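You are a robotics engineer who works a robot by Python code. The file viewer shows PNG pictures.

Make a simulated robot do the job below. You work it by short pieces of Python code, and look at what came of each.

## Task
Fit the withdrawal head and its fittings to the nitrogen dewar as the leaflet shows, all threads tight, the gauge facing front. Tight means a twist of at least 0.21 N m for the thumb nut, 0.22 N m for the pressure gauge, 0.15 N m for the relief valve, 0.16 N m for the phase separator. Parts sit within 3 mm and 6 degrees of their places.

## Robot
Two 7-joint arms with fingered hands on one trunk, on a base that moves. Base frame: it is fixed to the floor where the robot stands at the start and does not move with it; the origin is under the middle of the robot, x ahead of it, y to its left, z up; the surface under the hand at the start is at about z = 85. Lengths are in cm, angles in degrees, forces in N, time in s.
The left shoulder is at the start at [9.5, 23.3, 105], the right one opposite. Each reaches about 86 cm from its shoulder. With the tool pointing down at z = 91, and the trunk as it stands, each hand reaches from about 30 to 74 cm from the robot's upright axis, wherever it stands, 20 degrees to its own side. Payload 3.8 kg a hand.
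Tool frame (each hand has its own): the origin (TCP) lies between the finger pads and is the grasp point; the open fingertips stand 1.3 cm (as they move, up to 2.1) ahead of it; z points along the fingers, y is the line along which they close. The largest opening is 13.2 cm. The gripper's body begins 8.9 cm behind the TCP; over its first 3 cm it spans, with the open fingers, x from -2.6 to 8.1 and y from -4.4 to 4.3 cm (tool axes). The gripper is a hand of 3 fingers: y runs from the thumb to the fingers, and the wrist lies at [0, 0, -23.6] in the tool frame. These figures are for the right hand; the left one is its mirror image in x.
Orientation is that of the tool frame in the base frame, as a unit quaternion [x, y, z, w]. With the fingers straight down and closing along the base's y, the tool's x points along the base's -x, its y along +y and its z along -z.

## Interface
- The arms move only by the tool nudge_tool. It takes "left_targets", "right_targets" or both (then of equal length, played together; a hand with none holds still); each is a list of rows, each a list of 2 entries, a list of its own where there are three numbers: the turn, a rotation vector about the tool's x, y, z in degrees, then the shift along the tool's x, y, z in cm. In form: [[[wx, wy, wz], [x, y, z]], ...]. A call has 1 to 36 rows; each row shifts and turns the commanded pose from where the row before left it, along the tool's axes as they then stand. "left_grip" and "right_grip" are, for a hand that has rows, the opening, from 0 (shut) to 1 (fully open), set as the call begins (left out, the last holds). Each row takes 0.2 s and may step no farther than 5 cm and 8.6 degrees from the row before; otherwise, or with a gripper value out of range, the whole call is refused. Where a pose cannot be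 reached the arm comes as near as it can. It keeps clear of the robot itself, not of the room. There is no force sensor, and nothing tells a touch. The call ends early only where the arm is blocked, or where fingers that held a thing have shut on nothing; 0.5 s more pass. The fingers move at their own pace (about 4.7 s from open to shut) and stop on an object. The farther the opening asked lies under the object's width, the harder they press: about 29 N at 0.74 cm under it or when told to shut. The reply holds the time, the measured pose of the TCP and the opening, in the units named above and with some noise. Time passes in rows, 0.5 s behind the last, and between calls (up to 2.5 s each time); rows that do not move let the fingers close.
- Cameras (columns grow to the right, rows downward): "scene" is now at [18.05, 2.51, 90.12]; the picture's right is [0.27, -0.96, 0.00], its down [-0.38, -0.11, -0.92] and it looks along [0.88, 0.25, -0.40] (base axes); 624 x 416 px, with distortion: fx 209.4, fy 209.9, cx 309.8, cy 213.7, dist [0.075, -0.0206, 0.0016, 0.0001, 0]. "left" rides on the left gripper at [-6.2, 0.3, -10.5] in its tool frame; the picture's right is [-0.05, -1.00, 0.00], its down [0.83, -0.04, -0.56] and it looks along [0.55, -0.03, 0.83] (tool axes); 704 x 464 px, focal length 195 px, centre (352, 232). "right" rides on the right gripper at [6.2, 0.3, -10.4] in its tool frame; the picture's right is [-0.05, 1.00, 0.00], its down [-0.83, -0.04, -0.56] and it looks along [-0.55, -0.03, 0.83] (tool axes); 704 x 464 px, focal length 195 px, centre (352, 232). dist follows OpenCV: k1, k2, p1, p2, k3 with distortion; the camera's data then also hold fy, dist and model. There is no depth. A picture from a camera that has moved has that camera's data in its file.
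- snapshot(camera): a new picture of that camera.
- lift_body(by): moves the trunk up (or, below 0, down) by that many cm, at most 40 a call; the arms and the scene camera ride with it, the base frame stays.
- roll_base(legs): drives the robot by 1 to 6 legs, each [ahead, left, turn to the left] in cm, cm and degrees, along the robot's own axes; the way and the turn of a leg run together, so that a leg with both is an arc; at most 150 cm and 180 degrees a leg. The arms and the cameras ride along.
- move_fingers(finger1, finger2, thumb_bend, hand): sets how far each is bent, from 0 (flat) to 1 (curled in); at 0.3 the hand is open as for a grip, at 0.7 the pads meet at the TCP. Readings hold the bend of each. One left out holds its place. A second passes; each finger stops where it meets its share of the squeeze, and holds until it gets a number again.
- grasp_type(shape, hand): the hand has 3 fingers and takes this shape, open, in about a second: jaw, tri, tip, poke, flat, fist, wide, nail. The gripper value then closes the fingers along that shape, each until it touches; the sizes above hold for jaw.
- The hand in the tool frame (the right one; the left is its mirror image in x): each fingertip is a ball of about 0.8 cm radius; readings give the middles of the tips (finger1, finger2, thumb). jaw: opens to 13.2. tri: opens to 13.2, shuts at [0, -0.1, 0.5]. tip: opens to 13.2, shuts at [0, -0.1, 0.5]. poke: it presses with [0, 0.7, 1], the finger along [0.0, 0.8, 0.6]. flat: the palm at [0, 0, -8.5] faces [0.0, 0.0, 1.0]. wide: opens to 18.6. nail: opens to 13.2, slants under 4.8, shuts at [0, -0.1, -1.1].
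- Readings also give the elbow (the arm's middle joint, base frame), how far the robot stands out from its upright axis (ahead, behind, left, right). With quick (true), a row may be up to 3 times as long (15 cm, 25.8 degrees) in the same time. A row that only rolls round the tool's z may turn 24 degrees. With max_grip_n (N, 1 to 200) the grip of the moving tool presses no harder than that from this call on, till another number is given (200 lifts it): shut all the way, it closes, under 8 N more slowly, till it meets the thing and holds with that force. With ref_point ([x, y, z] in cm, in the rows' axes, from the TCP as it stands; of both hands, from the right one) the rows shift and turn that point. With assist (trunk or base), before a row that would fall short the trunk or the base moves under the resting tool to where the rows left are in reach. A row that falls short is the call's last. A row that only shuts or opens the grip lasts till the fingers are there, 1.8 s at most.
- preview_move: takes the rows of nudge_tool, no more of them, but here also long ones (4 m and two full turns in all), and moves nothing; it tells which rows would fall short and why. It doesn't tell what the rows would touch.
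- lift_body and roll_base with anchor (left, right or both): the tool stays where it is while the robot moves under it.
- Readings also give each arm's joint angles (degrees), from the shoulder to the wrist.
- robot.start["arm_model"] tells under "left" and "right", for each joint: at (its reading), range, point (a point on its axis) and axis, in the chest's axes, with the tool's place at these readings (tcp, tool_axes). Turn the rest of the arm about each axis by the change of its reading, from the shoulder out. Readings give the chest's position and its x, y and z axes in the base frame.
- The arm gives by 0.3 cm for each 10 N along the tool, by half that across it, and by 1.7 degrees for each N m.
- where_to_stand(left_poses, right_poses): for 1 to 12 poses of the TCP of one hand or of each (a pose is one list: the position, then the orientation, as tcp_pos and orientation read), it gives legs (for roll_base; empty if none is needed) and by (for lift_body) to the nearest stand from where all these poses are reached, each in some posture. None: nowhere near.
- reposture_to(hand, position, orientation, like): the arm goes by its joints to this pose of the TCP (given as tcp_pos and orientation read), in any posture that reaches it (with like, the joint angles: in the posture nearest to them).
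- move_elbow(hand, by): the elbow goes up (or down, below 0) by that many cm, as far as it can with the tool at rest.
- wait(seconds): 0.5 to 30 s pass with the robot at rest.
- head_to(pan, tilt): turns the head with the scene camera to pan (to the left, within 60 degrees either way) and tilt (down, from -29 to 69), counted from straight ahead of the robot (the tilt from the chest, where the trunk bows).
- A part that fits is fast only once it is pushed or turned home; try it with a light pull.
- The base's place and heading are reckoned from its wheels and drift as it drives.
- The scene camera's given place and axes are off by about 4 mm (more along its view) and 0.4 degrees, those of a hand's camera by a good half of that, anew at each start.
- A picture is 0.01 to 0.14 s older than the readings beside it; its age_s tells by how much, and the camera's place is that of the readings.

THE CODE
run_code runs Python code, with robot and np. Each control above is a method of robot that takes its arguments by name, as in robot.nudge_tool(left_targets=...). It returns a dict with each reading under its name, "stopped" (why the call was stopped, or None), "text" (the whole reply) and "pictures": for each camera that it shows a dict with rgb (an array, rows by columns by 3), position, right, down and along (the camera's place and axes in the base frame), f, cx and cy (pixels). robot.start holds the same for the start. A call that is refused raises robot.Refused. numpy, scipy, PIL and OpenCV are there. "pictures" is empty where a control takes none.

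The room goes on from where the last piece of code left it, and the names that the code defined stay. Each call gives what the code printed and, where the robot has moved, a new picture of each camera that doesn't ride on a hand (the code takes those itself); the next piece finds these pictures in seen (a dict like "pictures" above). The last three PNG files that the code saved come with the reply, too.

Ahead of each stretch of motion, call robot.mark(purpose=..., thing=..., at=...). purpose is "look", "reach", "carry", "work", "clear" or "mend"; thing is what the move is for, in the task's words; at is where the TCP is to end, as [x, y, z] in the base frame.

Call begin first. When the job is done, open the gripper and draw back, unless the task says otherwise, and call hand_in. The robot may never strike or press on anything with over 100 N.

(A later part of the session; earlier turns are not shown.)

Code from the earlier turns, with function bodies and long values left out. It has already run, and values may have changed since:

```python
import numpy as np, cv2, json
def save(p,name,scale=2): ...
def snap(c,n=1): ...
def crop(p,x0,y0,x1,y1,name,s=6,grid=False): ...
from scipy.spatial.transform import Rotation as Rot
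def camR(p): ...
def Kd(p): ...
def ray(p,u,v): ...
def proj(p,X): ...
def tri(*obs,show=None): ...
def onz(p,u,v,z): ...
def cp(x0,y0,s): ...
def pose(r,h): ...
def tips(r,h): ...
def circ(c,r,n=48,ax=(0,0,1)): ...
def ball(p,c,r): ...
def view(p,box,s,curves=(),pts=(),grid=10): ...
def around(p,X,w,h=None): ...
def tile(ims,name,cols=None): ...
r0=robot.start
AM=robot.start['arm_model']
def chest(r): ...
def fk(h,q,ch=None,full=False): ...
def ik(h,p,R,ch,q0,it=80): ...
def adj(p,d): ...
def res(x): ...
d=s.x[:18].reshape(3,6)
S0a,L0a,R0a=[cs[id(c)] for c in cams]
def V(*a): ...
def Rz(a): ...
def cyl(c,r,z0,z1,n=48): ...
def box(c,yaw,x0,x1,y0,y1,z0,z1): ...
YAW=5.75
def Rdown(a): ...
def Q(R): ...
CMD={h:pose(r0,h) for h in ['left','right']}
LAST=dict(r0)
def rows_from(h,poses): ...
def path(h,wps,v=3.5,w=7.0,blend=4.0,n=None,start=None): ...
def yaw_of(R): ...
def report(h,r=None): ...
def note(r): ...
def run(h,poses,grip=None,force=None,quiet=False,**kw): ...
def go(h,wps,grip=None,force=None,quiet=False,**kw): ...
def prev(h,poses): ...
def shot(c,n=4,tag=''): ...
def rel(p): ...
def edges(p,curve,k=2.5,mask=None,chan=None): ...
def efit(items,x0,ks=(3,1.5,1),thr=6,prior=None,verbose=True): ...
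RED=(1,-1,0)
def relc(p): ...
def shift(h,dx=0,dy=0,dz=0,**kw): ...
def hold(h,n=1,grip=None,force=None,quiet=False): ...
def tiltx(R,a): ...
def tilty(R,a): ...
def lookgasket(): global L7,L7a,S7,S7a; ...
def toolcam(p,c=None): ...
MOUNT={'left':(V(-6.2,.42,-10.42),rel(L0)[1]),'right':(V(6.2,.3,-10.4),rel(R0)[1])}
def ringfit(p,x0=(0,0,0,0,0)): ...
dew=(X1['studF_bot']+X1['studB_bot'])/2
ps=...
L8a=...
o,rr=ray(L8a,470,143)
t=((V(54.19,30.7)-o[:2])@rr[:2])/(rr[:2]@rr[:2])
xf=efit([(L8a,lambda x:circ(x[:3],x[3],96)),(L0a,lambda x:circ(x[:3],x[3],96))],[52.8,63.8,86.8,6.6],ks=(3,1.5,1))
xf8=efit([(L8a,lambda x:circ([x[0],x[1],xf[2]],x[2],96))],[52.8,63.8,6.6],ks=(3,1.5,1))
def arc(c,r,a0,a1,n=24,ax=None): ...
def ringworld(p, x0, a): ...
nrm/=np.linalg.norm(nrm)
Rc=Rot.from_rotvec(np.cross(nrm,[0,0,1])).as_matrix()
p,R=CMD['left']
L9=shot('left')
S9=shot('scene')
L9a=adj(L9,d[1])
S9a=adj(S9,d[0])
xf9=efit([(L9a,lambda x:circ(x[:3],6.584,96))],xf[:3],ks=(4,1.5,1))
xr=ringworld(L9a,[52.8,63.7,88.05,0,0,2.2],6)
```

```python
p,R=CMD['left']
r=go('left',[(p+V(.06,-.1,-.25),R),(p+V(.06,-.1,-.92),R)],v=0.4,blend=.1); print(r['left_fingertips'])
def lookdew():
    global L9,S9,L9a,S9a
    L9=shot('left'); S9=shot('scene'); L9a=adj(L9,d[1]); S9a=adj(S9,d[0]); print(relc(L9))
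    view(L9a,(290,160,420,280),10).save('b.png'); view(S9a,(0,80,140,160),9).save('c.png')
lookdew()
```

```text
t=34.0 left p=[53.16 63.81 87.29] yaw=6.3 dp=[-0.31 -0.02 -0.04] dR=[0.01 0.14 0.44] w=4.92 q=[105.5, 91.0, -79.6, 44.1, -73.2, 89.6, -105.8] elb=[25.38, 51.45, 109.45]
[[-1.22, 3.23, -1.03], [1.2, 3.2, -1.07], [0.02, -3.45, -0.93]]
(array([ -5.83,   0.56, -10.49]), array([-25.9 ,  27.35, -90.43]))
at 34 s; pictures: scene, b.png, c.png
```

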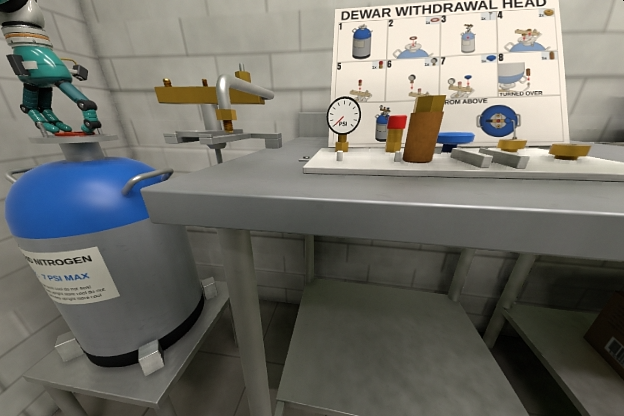

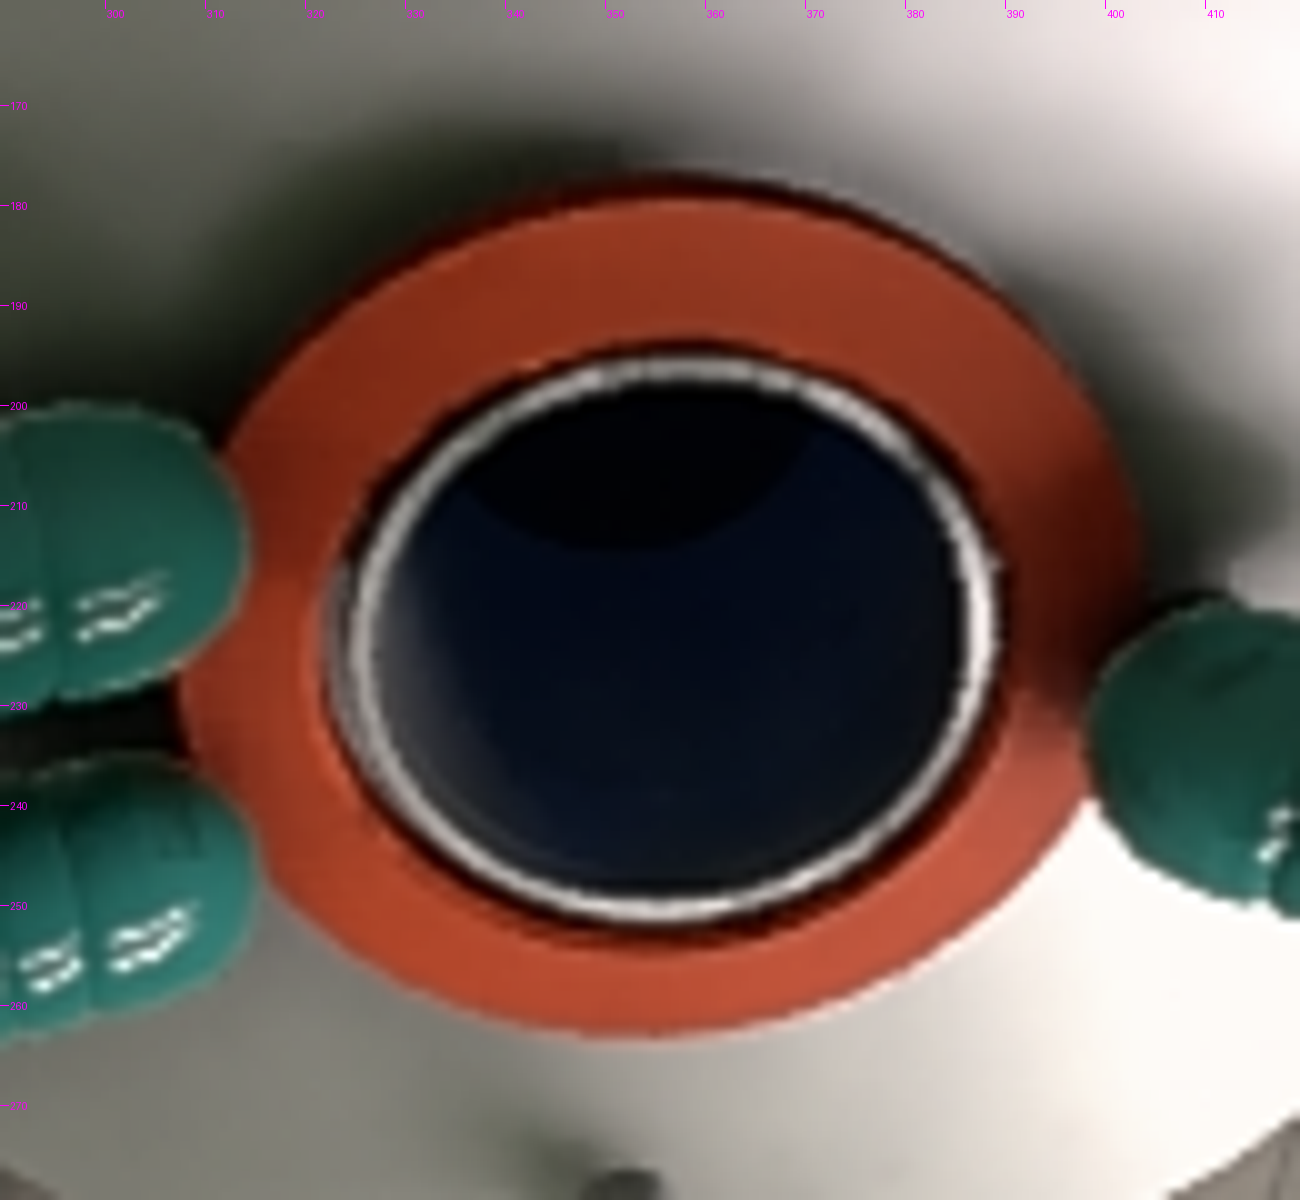

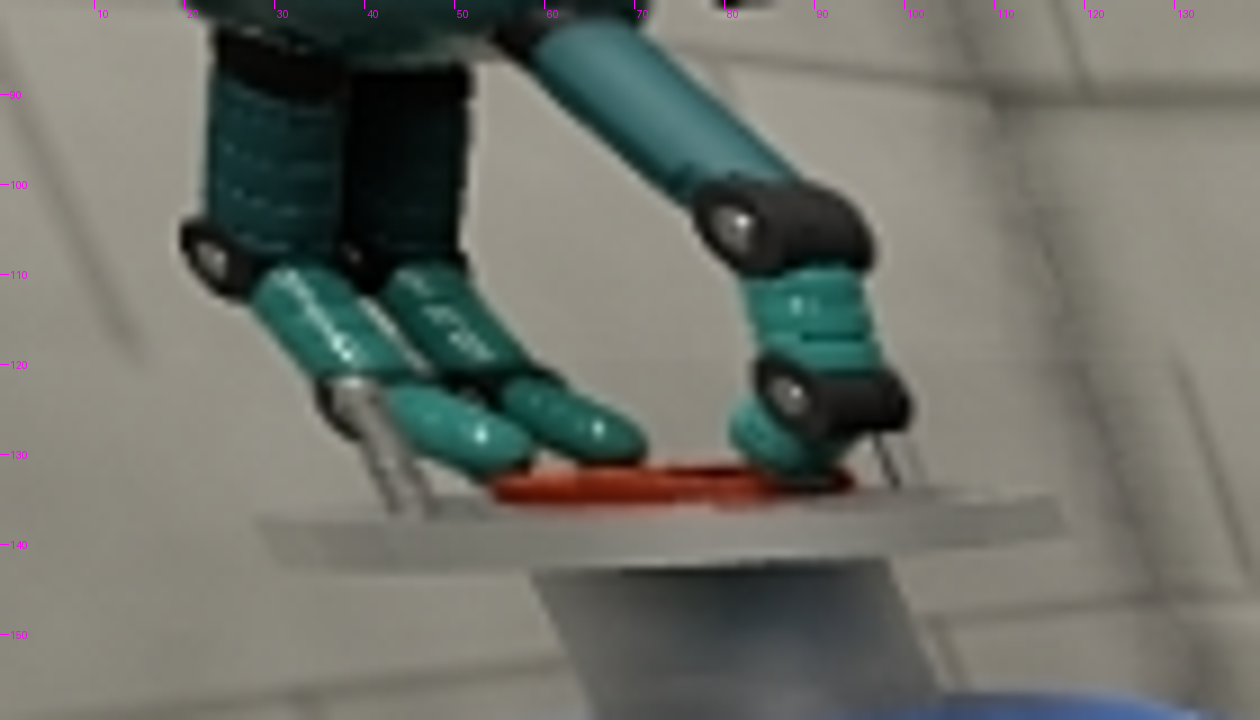

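```python
p,R=CMD['left']
run('left',[(p+V(0,-.04,-.17),R)])
robot.mark(purpose='clear',thing='gasket',at=(p+V(0,0,6)).tolist())
p,R=CMD['left']
r=run('left',[(p+V(0,0,z),R) for z in (.12,.4,.9,2,3.5,5,6)],grip=6.0,force=200)
lookdew()
xf9=efit([(L9a,lambda x:circ(x[:3],6.584,96))],xf[:3],ks=(4,1.5,1))
xr=ringworld(L9a,[xf9[0],xf9[1],xf9[2]+.5,0,0,2.2],6); print(xr[:3]-xf9)
view(L9a,(290,120,420,250),9).save('b.png')
```

```text
t=34.3 left p=[53.21 63.81 87.24] yaw=6.3 dp=[-0.26  0.02  0.08] dR=[0.01 0.14 0.44] w=4.92 q=[105.3, 91.0, -79.5, 44.2, -73.1, 89.4, -105.7] elb=[25.47, 51.29, 109.04]
t=36.2 left p=[53.01 63.81 93.17] yaw=6.3 dp=[-0.46  0.02  0.01] dR=[0.01 0.14 0.44] w=5.98 q=[113.8, 89.8, -78.0, 38.8, -79.1, 98.1, -107.4] elb=[25.94, 50.4, 111.41]
(array([ -5.75,   0.64, -10.39]), array([-25.87,  27.39, -90.43]))
fit [52.894, 63.728, 86.917] med 0.1 [90]
fit [52.925, 63.774, 87.287, 0.011, -0.017, 2.166] med 0.12 [24, 24, 15, 24, 8]
[0.03 0.05 0.37]
at 36 s; pictures: scene, c.png, b.png
```

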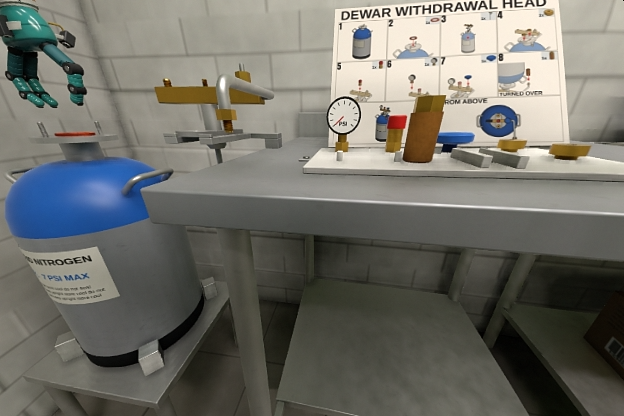

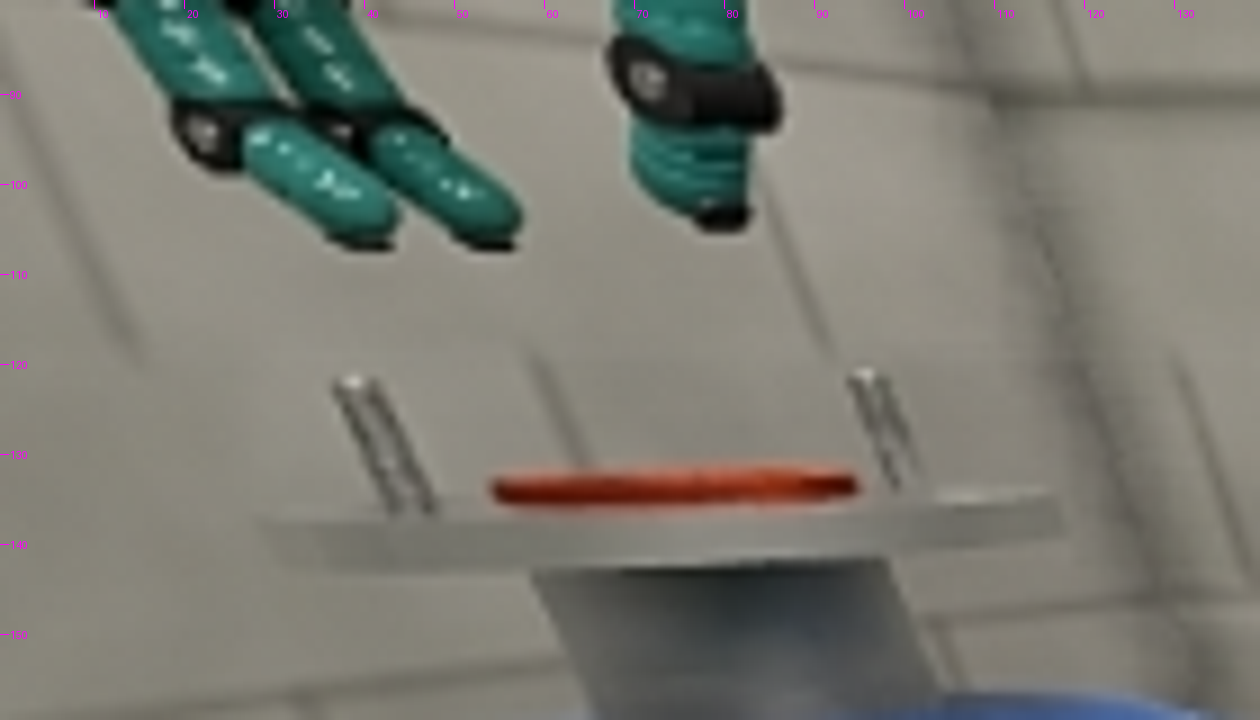

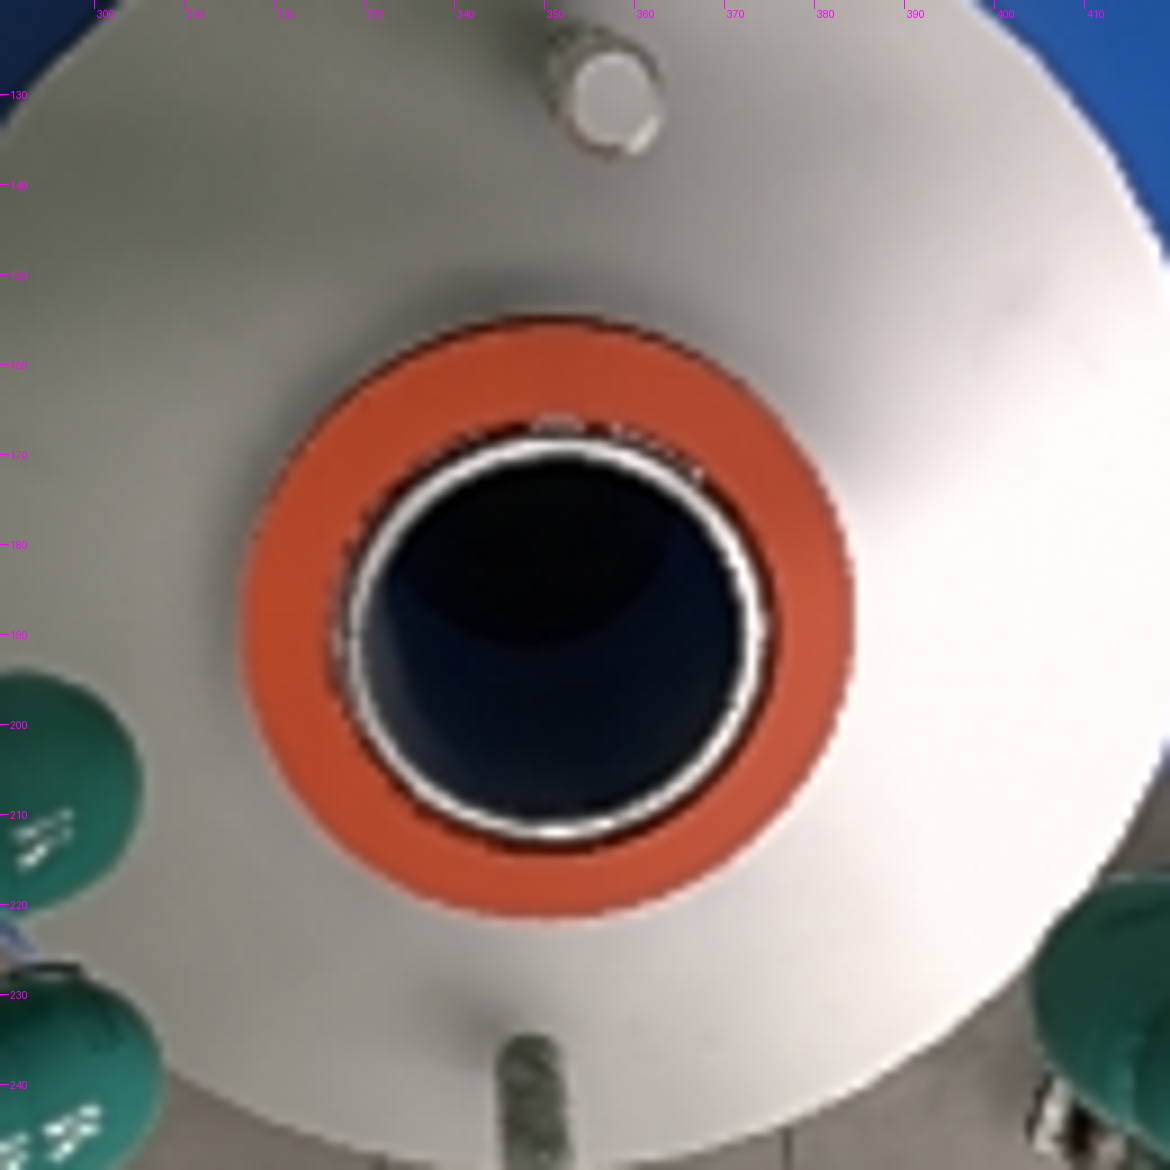

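```python
HC=V(54.2,30.7,88.7)   # axis at the plate's top, in the rack
def hexa(c,r,z0,z1,a=0):
    t=np.radians(np.arange(7)*60+a); P=np.c_[c[0]+r*np.cos(t),c[1]+r*np.sin(t)]
    return [np.c_[P,[z]*7] for z in (z0,z1)]
def headmodel():
    o=(0,0)
    m=box(o,0,-1.1,1.1,-9.9,8.1,4.4,6.6)+box(o,0,-6.4,6.4,-2,2,-.6,0)+cyl(o,1.25,0,4.4)+cyl((5,0),.45,-.6,0)+cyl((-5,0),.45,-.6,0)
    m+=cyl(o,.3,6.6,7.85)+cyl((0,7),.5,6.6,7.85)+cyl((0,-7),.35,8.6,9.75)+hexa((0,-7),1.1,6.6,8.6)
    m+=[circ([0,0,-1.9],1.6),circ([0,0,-2.6],1.25),np.array([[0,.4,-2.6],[0,.4,-47]]),np.array([[0,-.4,-2.6],[0,-.4,-47]])]
    m+=[np.array([[0,-9.9,5.5],[0,-12,5.5],[-16.1,-12,5.5],[-16.1,-12,0.6]])]+cyl((-16.1,-12),.4,.6,1.7)+hexa((-16.1,-12),1.0,1.7,2.7)
    return m
def place(m,c,R): return [np.array(c)+k@R.T for k in m]
cv=place(headmodel(),HC,Rz(YAW))
view(S0a,(145,55,290,165),10,cv).save('a.png'); view(R0a,(520,160,704,330),7,cv).save('b.png'); view(L0a,(215,80,440,280),6,cv).save('c.png')
```

```text
at 36 s; pictures: a.png, b.png, c.png
```

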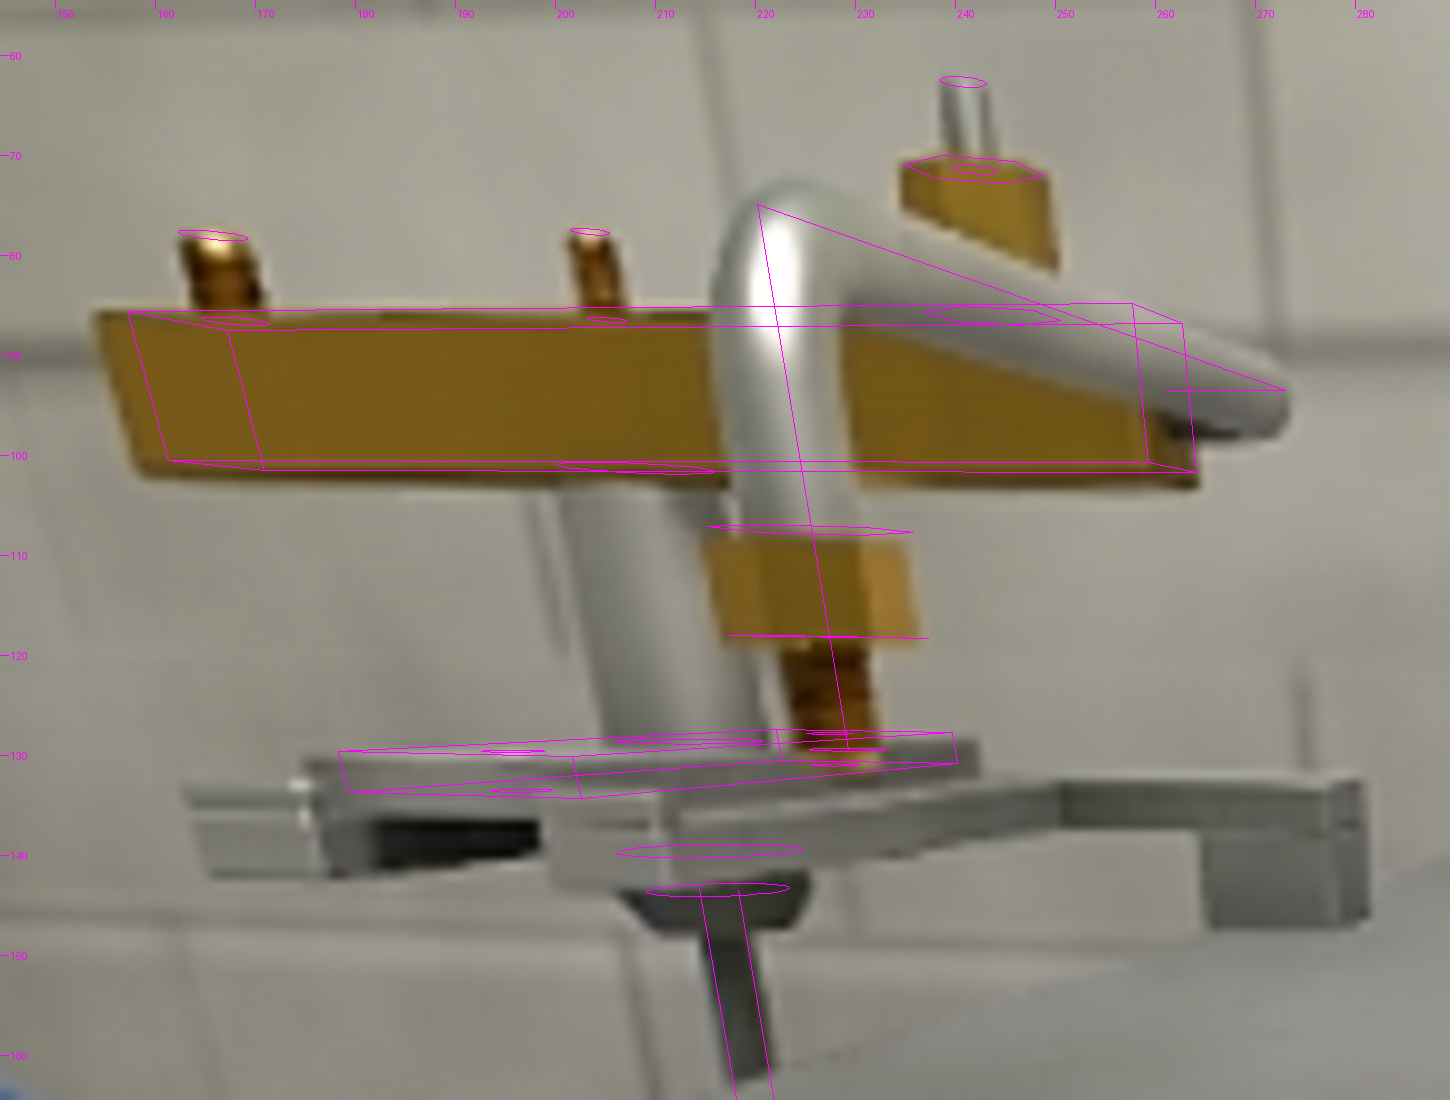

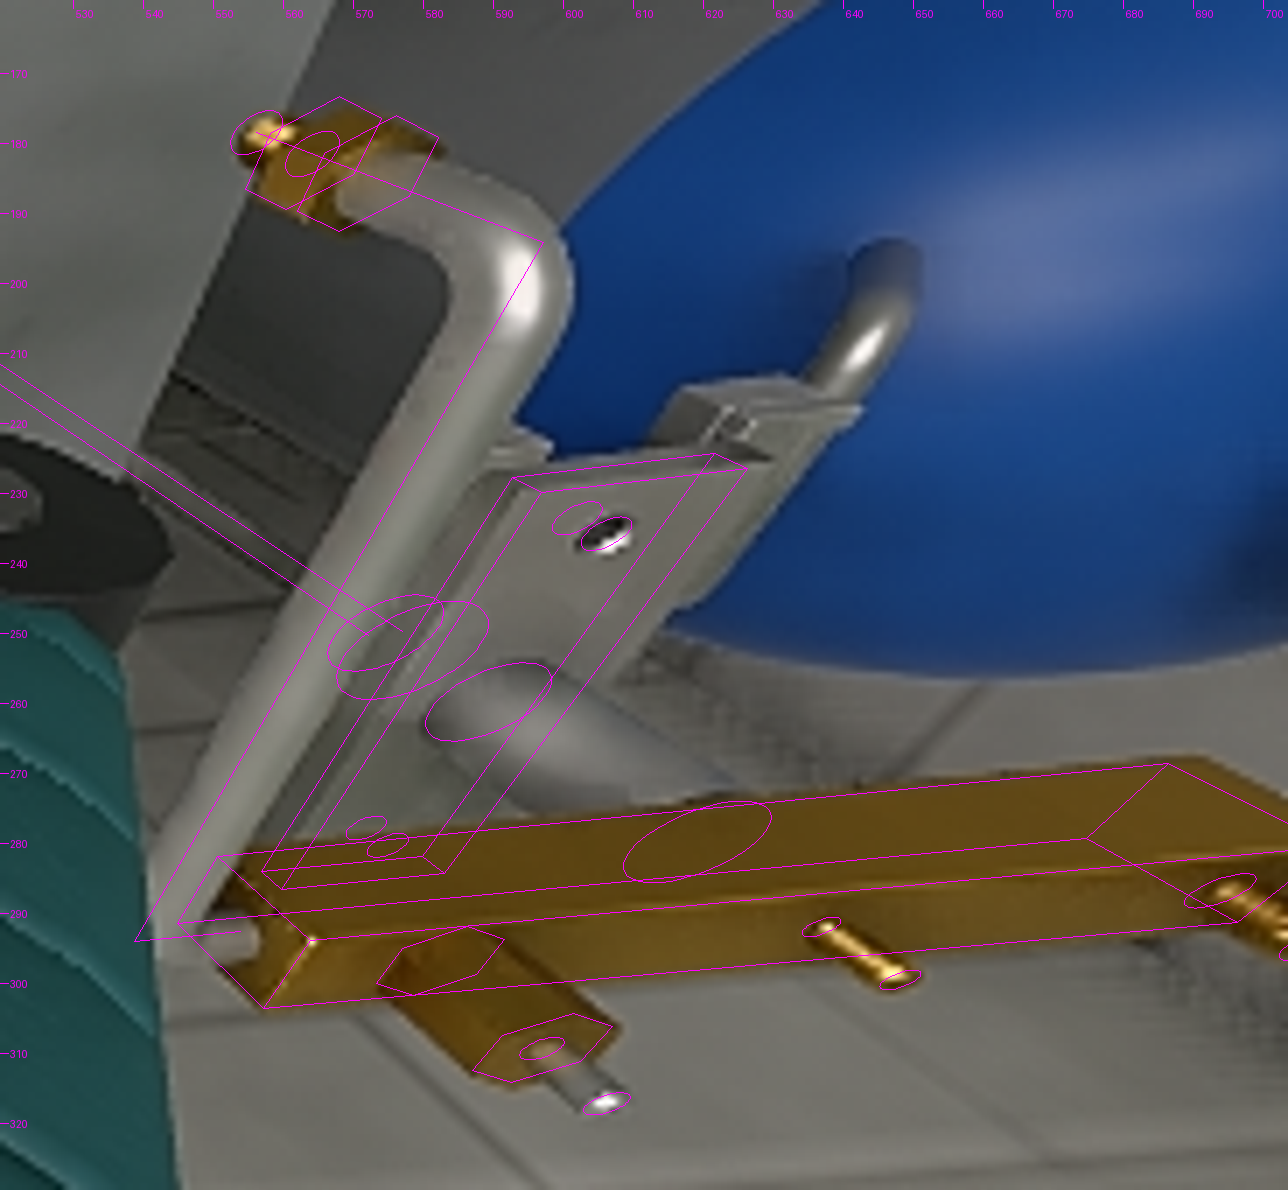

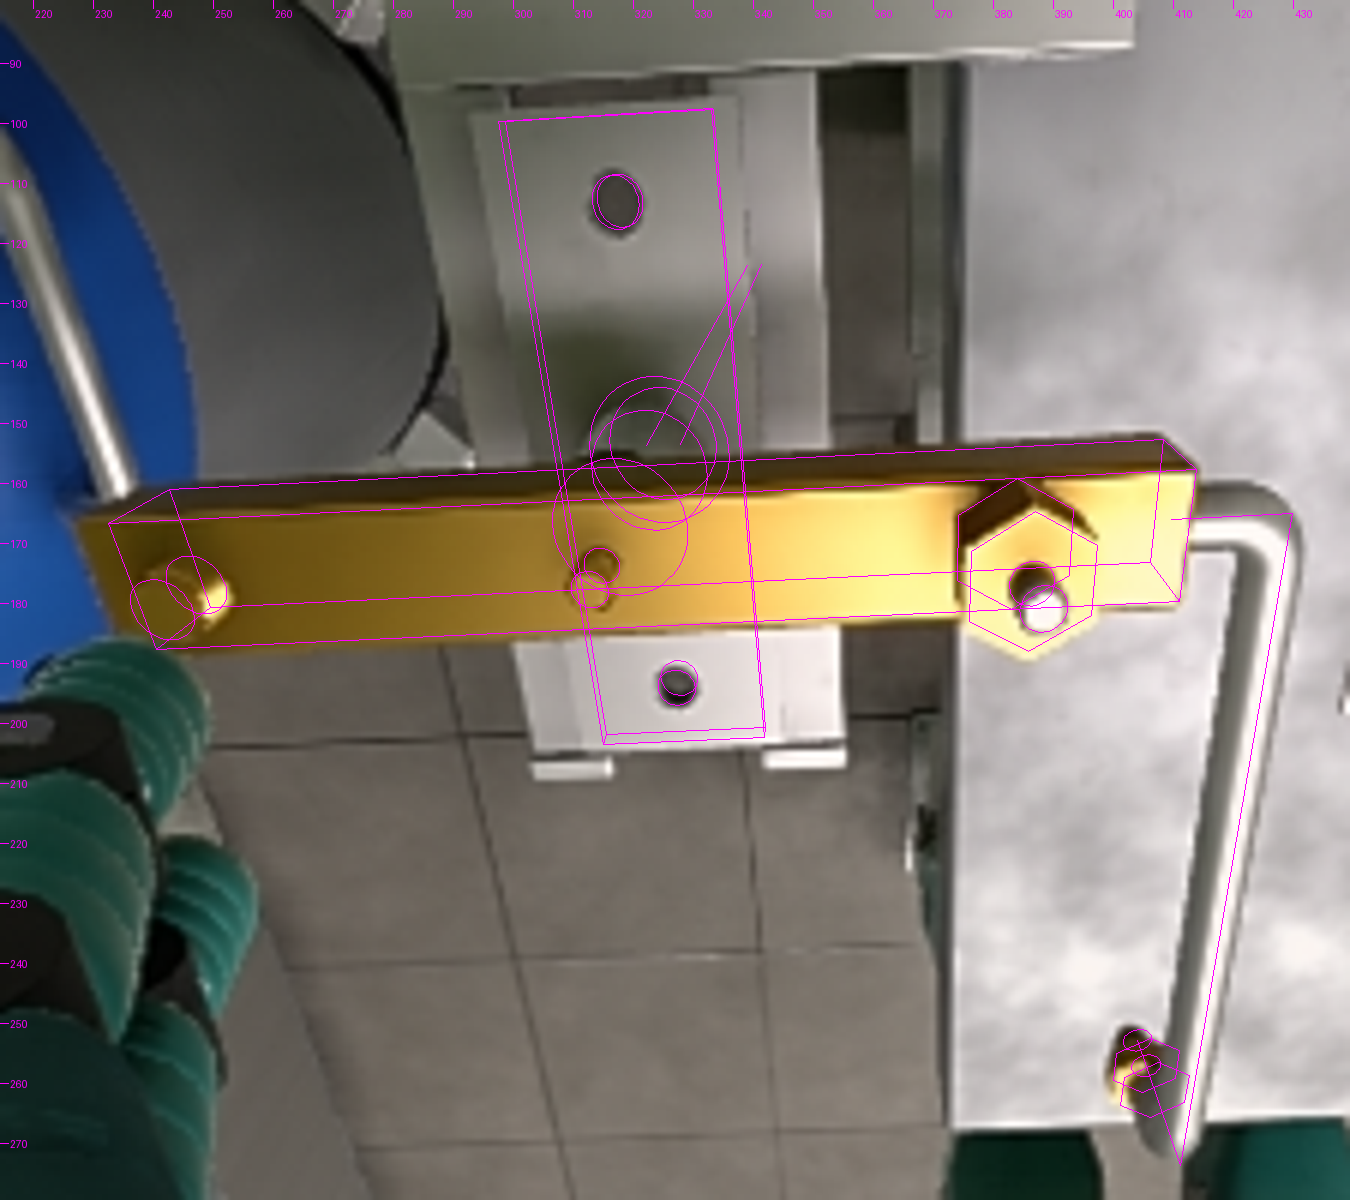

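```python
HC=V(54.2,30.7,88.6)
RH=Rz(YAW)
def Rside(a,pitch=0):  # left hand, camera up; pitch>0 points down
    return Rz(a)@Rot.from_euler('y',pitch,degrees=True).as_matrix()@np.array([[0,0,1.],[0,1,0],[-1,0,0]])
print(np.round(Rside(0,90),2))
def H(x,y,z,c=None): return (HC if c is None else c)+RH@V(x,y,z)
wp=[([50,58,101],Rside(YAW,72)),(H(-5.5,6,9),Rside(YAW,15)),(H(-4.2,0,5),Rside(YAW,3)),(H(-3.4,0,2.15),Rside(YAW))]
ps=path('left',wp,v=3.0,w=6); print(len(ps)); prev('left',ps)
DC=V(52.87,63.72,86.9)
big=[(np.array(a,float),b) for a,b in wp]+[(H(-.3,0,2.15+z),Rside(YAW)) for z in range(0,52,7)]+[(H(-.3,y,51.5),Rside(YAW)) for y in (11,22,33)]+[(H(-.3,0,3.3+z,DC),Rside(YAW)) for z in range(49,-1,-7)]
prev('left',big)
```

```text
[[-1.  0.  0.]
 [ 0.  1.  0.]
 [-0.  0. -1.]]
18
left hand would fall short: row 12, 13, 14, 15, 16, 17, 18 (row 12: joint 4 at its end (1 is at the shoulder); short by 1.5 cm and 4.0 degrees; another posture of the arm reaches the last pose; with assist the robot looks for a place from which the rows are in reach)
left hand would fall short: row 2, 3, 4, 5, 6, 7, 8, 9 (row 2: joint 4 at its end (1 is at the shoulder); short by 5.6 cm and 14.0 degrees; another posture of the arm reaches the last pose; with assist the robot looks for a place from which the rows are in reach)
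at 36 s; pictures: scene
```

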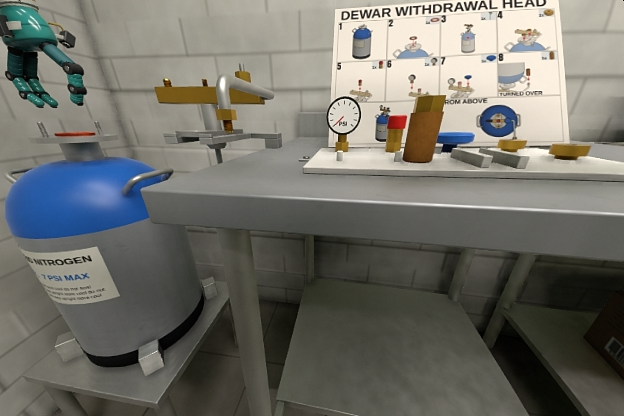

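```python
ch=chest(LAST)
q=list(LAST['left_joint angles'])
for e in [130,135,140,144]:
    q[3]=e; _,_,pts,_=fk('left',q,ch,True); print(e,np.linalg.norm(pts[5]-pts[1]))
for j1 in [-60,-30,0,30,60,90,120,150,170]:
    q[0]=j1; print(j1,fk('left',q,ch,True)[2][1])
def chest_at(x,y,a,ch0=None):
    ch0=ch0 or chest(r0); return V(x,y,0)+Rz(a)@ch0[0], Rz(a)@ch0[1]
def sols(h,p,R,ch,n=30,seed=0):
    rs=np.random.RandomState(seed); lo,hi=np.array(AM[h]['range']).T; out=[]
    for i in range(n):
        q,e=ik(h,np.array(p,float),R,ch,rs.uniform(lo,hi),60)
        if e<0.05: out.append((q,fk(h,q,ch,True)[2][3]))
    return out
for q,e in sorted(sols('left',H(-3.4,0,2.15),Rside(YAW),ch),key=lambda s:s[1][2]): print(np.round(q),e)
for a in (0,-15,-25):
    ps_=[list(H(0,0,2.15+z)+Rside(YAW+a)@V(0,0,-b))+Q(Rside(YAW+a)) for z,b in((0,4),(12,0),(50,0))]+[list(H(0,0,3.3+z,DC))+Q(Rside(YAW+a)) for z in (0,49)]
    print(a,robot.where_to_stand(left_poses=ps_)['text'])
```

```text
130 31.641084651722267
135 29.278964820639303
140 26.862917877922943
144 24.89469339727467
-60 [  5.47  24.   104.86]
-30 [  5.77  24.22 103.87]
0 [  6.52  24.31 103.14]
30 [  7.54  24.22 102.86]
60 [  8.54  24.   103.1 ]
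90 [  9.27  23.7  103.81]
120 [  9.51  23.4  104.79]
150 [  9.22  23.18 105.79]
170 [  8.76  23.11 106.32]
[ -64.  128.   55.  141.  -29.  -91. -143.] [ 23.12  50.69 109.76]
[ -64.  128.   55.  141.  -29.  -91. -143.] [ 23.14  50.67 109.8 ]
[-63. 128.  54. 141. 151.  91.  37.] [ 23.18  50.64 109.83]
0 legs: [[0.0, 7.5, 0.0]]
by: 10.0
-15 legs: [[0.0, 7.5, 0.0]]
by: 10.0
-25 legs: [[0.0, 15.0, 0.0]]
by: 10.0
at 36 s; pictures: scene
```

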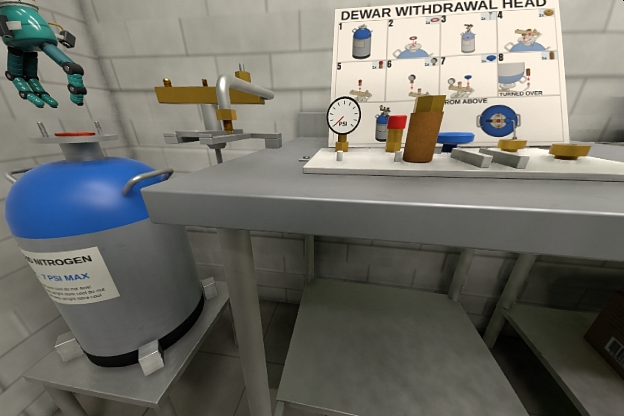

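```python
robot.mark(purpose='reach',thing='withdrawal head',at=H(-.3,0,2.1).tolist())
r=robot.grasp_type(shape='jaw',hand='left'); note(r)
r=robot.roll_base(legs=[[-6,18,0]],anchor='left'); note(r); print(r['text'])
r=robot.head_to(pan=32,tilt=23.4); note(r)
def sync(h):
    p=snap(h,1); R=camR(p)@MOUNT[h][1].T; CMD[h]=(pose(LAST,h)[0],R)
sync('left'); sync('right')
LA=shot('left'); SA=shot('scene'); RA=shot('right')
LAa,SAa,RAa=adj(LA,d[1]),adj(SA,d[0]),adj(RA,d[2])
print({k:v for k,v in SA.items() if k in('position','along')})
xfA=efit([(LAa,lambda x:circ(x[:3],6.584,96))],xf[:3],ks=(8,3,1))
save(SA,'a.png'); save(RA,'b.png'); save(LA,'c.png')
```

```text
t: 41.5
left_tcp_pos: [52.91, 63.58, 93.12]
left_orientation: [-0.055, 0.998, -0.026, 0.025]
left_gripper_width: 13.15
left_shape: jaw
left_bend: [0.3, 0.3, 0.3]
left_fingertips: [[-1.23, 7.44, 0.53], [1.16, 7.39, 0.5], [-0.01, -7.45, 0.38]]
left_joint angles: [118.2, 85.5, -78.2, 67.0, -77.3, 94.7, -74.5]
left_elbow: [22.34, 66.43, 111.71]
right_tcp_pos: [30.37, 9.2, 102.73]
right_orientation: [-0.001, 1.0, -0.001, -0.001]
right_gripper_width: 13.2
right_shape: jaw
right_bend: [0.3, 0.3, 0.3]
right_fingertips: [[1.18, 7.39, 0.47], [-1.25, 7.4, 0.43], [0.04, -7.58, 0.36]]
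right_joint angles: [124.7, 53.7, -45.3, 117.1, 118.4, -113.9, 10.8]
right_elbow: [32.81, -17.38, 113.36]
trunk travel left (down, up): [-34.1, 14.1]
robot x, y, heading: [-5.74, 17.54, 0.1]
stands out: [67.0, 28.0, 55.7, 42.1]
chest position: [-1.21, 17.63, 104.03]
chest axes: [[0.8678, 0.0022, -0.4969], [-0.0026, 1.0, -0.0001], [0.4969, 0.0014, 0.8678]]
head pan, tilt: [15.5, 23.4]
{'position': array([10.99, 22.58, 90.1 ]), 'along': array([ 0.78,  0.49, -0.4 ])}
fit [52.803, 63.522, 87.018] med 0.1 [97]
at 43 s; pictures: scene, a.png, b.png, c.png
```

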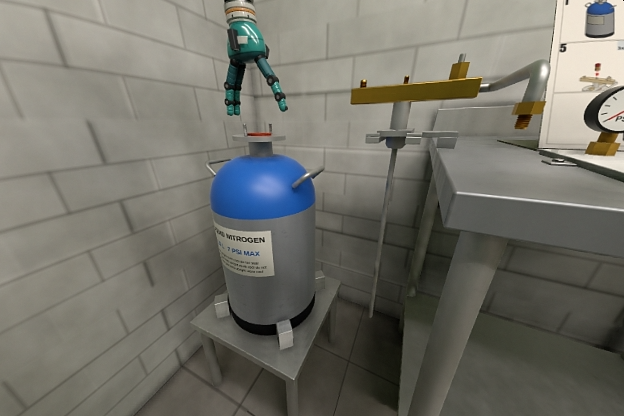

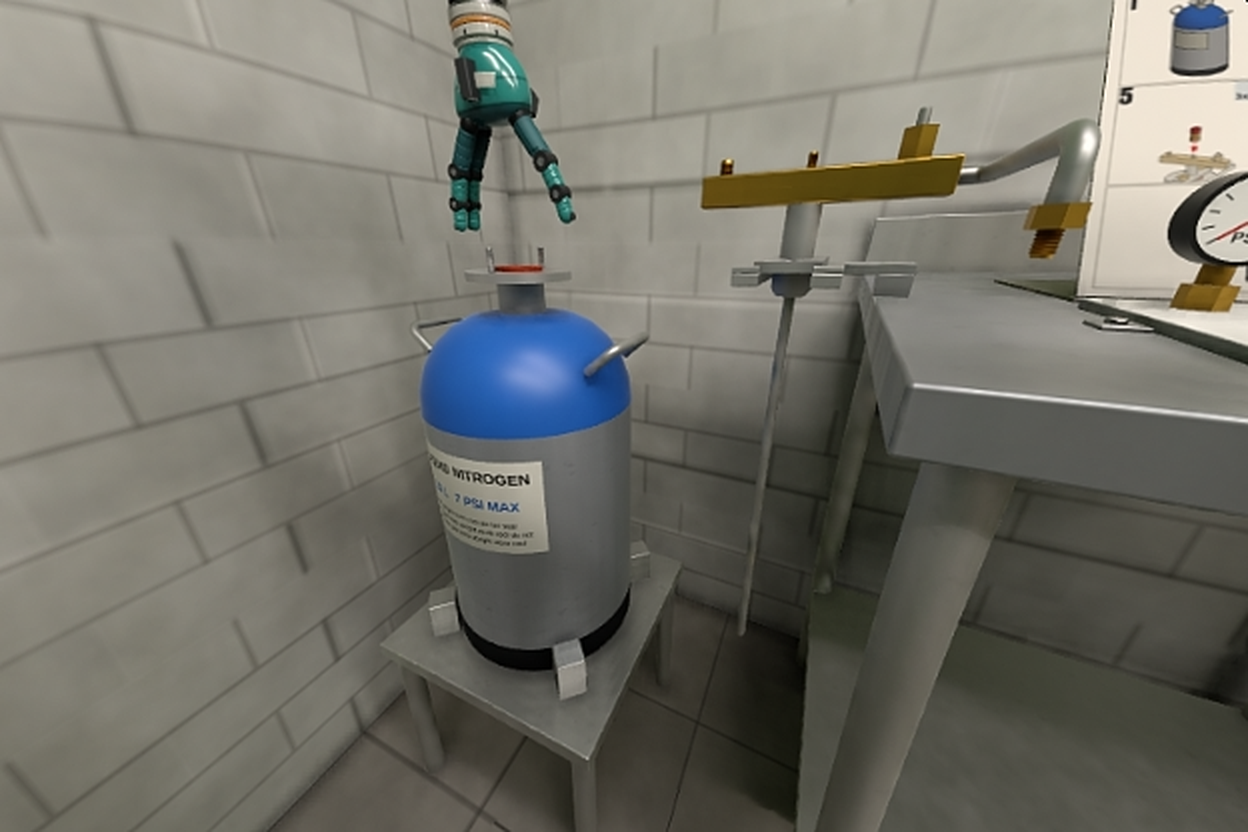

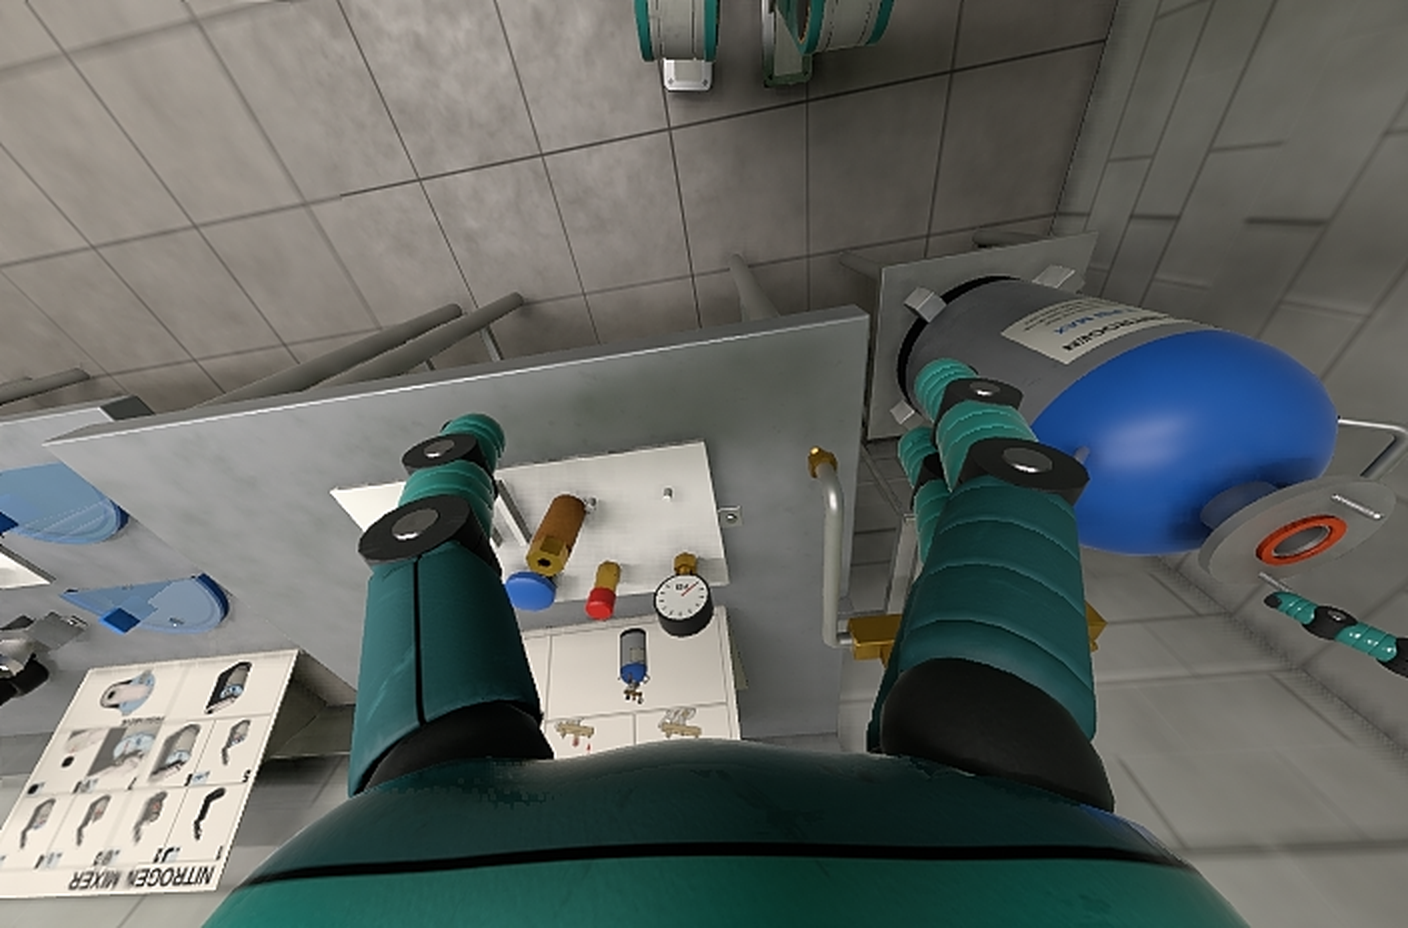

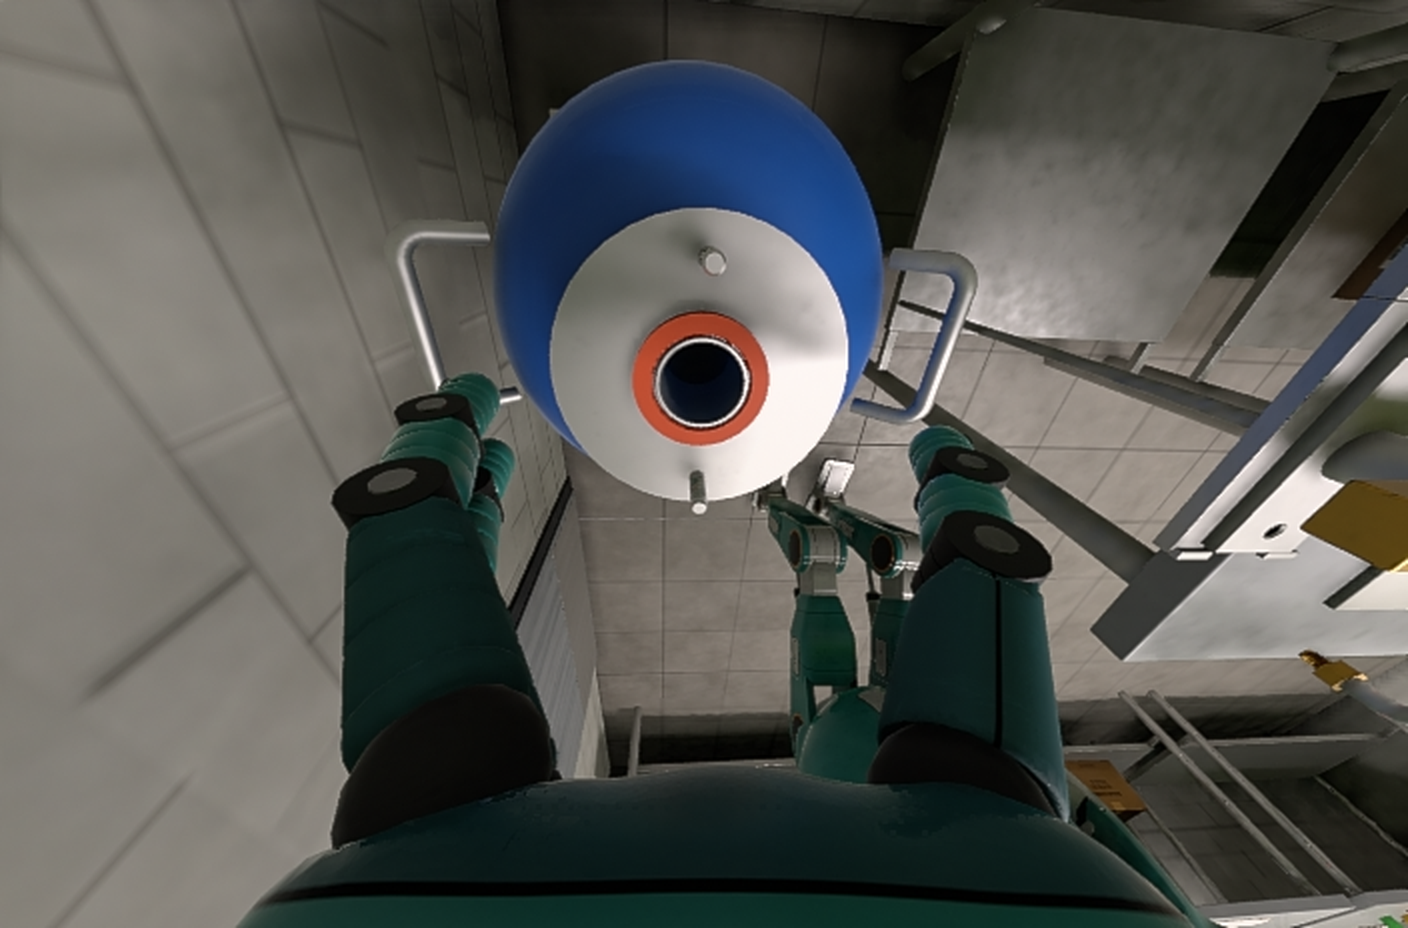

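```python
HC=V(54.13,30.52,88.62); DC=V(52.8,63.53,86.93)
def headmodel():
    o=(0,0)
    m=box(o,0,-1.15,1.15,-9.95,8.5,4.25,6.7)+box(o,0,-6.6,6.6,-2.45,2.45,-.8,0)+cyl(o,1.3,0,4.25)+cyl((5,0),.5,-.8,0)+cyl((-5,0),.5,-.8,0)
    m+=cyl(o,.32,6.7,7.95)+cyl((0,7),.5,6.7,7.95)+cyl((0,-7),.35,8.7,9.85)+hexa((0,-7),1.15,6.7,8.7)
    m+=[circ([0,0,-2.4],1.7),circ([0,0,-3.2],1.25),np.array([[0,.4,-3.2],[0,.4,-47]]),np.array([[0,-.4,-3.2],[0,-.4,-47]])]
    m+=[np.array([[0,-9.9,5.45],[0,-11.9,5.45],[-16.15,-11.9,5.45],[-16.15,-11.9,0.45]])]+cyl((-16.15,-11.9),.45,.45,1.7)+hexa((-16.15,-11.9),1.0,1.7,2.7)
    return m
cv=place(headmodel(),HC,RH)
tri((SAa,370.5,317),(LAa,450.5,150.5),show='tip')
view(SAa,(340,40,560,170),7,cv).save('a.png')
def dewmodel(): return cyl((0,0),6.584,-.9,0)+cyl((5,0),.33,0,2.7)+cyl((-5,0),.33,0,2.7)+cyl((0,0),3,0,.45)+[circ([0,0,.35],1.87)]
dv=place(dewmodel(),DC,RH)
tile([view(SAa,around(SAa,DC,80,60),9,dv),view(RAa,around(RAa,DC,120,90),6,dv)],'b.png')
wp=[([50,59,101],Rside(YAW,75)),(H(-7,9,10),Rside(YAW,20)),(H(-5,0,5.5),Rside(YAW,3)),(H(-3.6,0,2.6),Rside(YAW))]
ps=path('left',wp,v=3.0,w=6); print(len(ps)); prev('left',ps)
big=[(np.array(a,float),b) for a,b in wp]+[(H(-.3,0,2.15+z),Rside(YAW)) for z in range(0,52,7)]+[(H(-.3,y,51.5),Rside(YAW)) for y in (11,22,33)]+[(H(-.3,0,3.3+z,DC),Rside(YAW)) for z in range(49,-1,-7)]
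prev('left',big)
for p,R in ps: print(RH.T@(p-HC),RH.T@(p+R@V(0,-6,1.3)-HC))
```

```text
tip [54.45 30.23 41.3 ] [(-0.0, 0.0), (0.0, -0.0)]
19
left hand would fall short: row 12, 13, 14, 15, 16, 17, 18, 19 (row 12: joint 4 at its end (1 is at the shoulder); short by 0.8 cm and 2.0 degrees; another posture of the arm reaches the last pose; with assist the robot looks for a place from which the rows are in reach)
left hand would fall short: row 2, 3, 4, 5, 6, 21, 22, 23 (row 2: joint 4 at its end (1 is at the shoulder); short by 4.8 cm and 13.0 degrees; another posture of the arm reaches the last pose; with assist the robot looks for a place from which the rows are in reach)
[ 1.72 32.5   5.45] [ 1.85 26.44  4.43]
[ 0.9  31.46  7.36] [ 1.08 25.42  6.27]
[-0.12 30.16  9.72] [ 0.13 24.14  8.55]
[-1.03 28.64 11.36] [-0.7  22.64 10.11]
[-1.79 26.84 12.04] [-1.34 20.84 10.83]
[-2.41 24.78 11.9 ] [-1.84 18.78 10.73]
[-3.02 22.69 11.65] [-2.33 16.69 10.55]
[-3.62 20.61 11.4 ] [-2.83 14.61 10.37]
[-4.23 18.52 11.15] [-3.34 12.52 10.2 ]
[-4.84 16.43 10.9 ] [-3.85 10.43 10.05]
[-5.45 14.35 10.64] [-4.38  8.35  9.9 ]
[-6.05 12.26 10.39] [-4.92  6.26  9.76]
[-6.52 10.12 10.02] [-5.32  4.12  9.5 ]
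[-6.56  7.81  9.28] [-5.33  1.81  8.88]
[-6.19  5.33  8.17] [-4.92 -0.67  7.87]
[-5.62  2.78  6.89] [-4.33 -3.22  6.71]
[-4.98  0.48  5.49] [-3.69 -5.52  5.41]
[-4.11 -0.    3.65] [-2.81 -6.    3.62]
[-3.6 -0.   2.6] [-2.3 -6.   2.6]
at 43 s; pictures: scene, a.png, b.png
```

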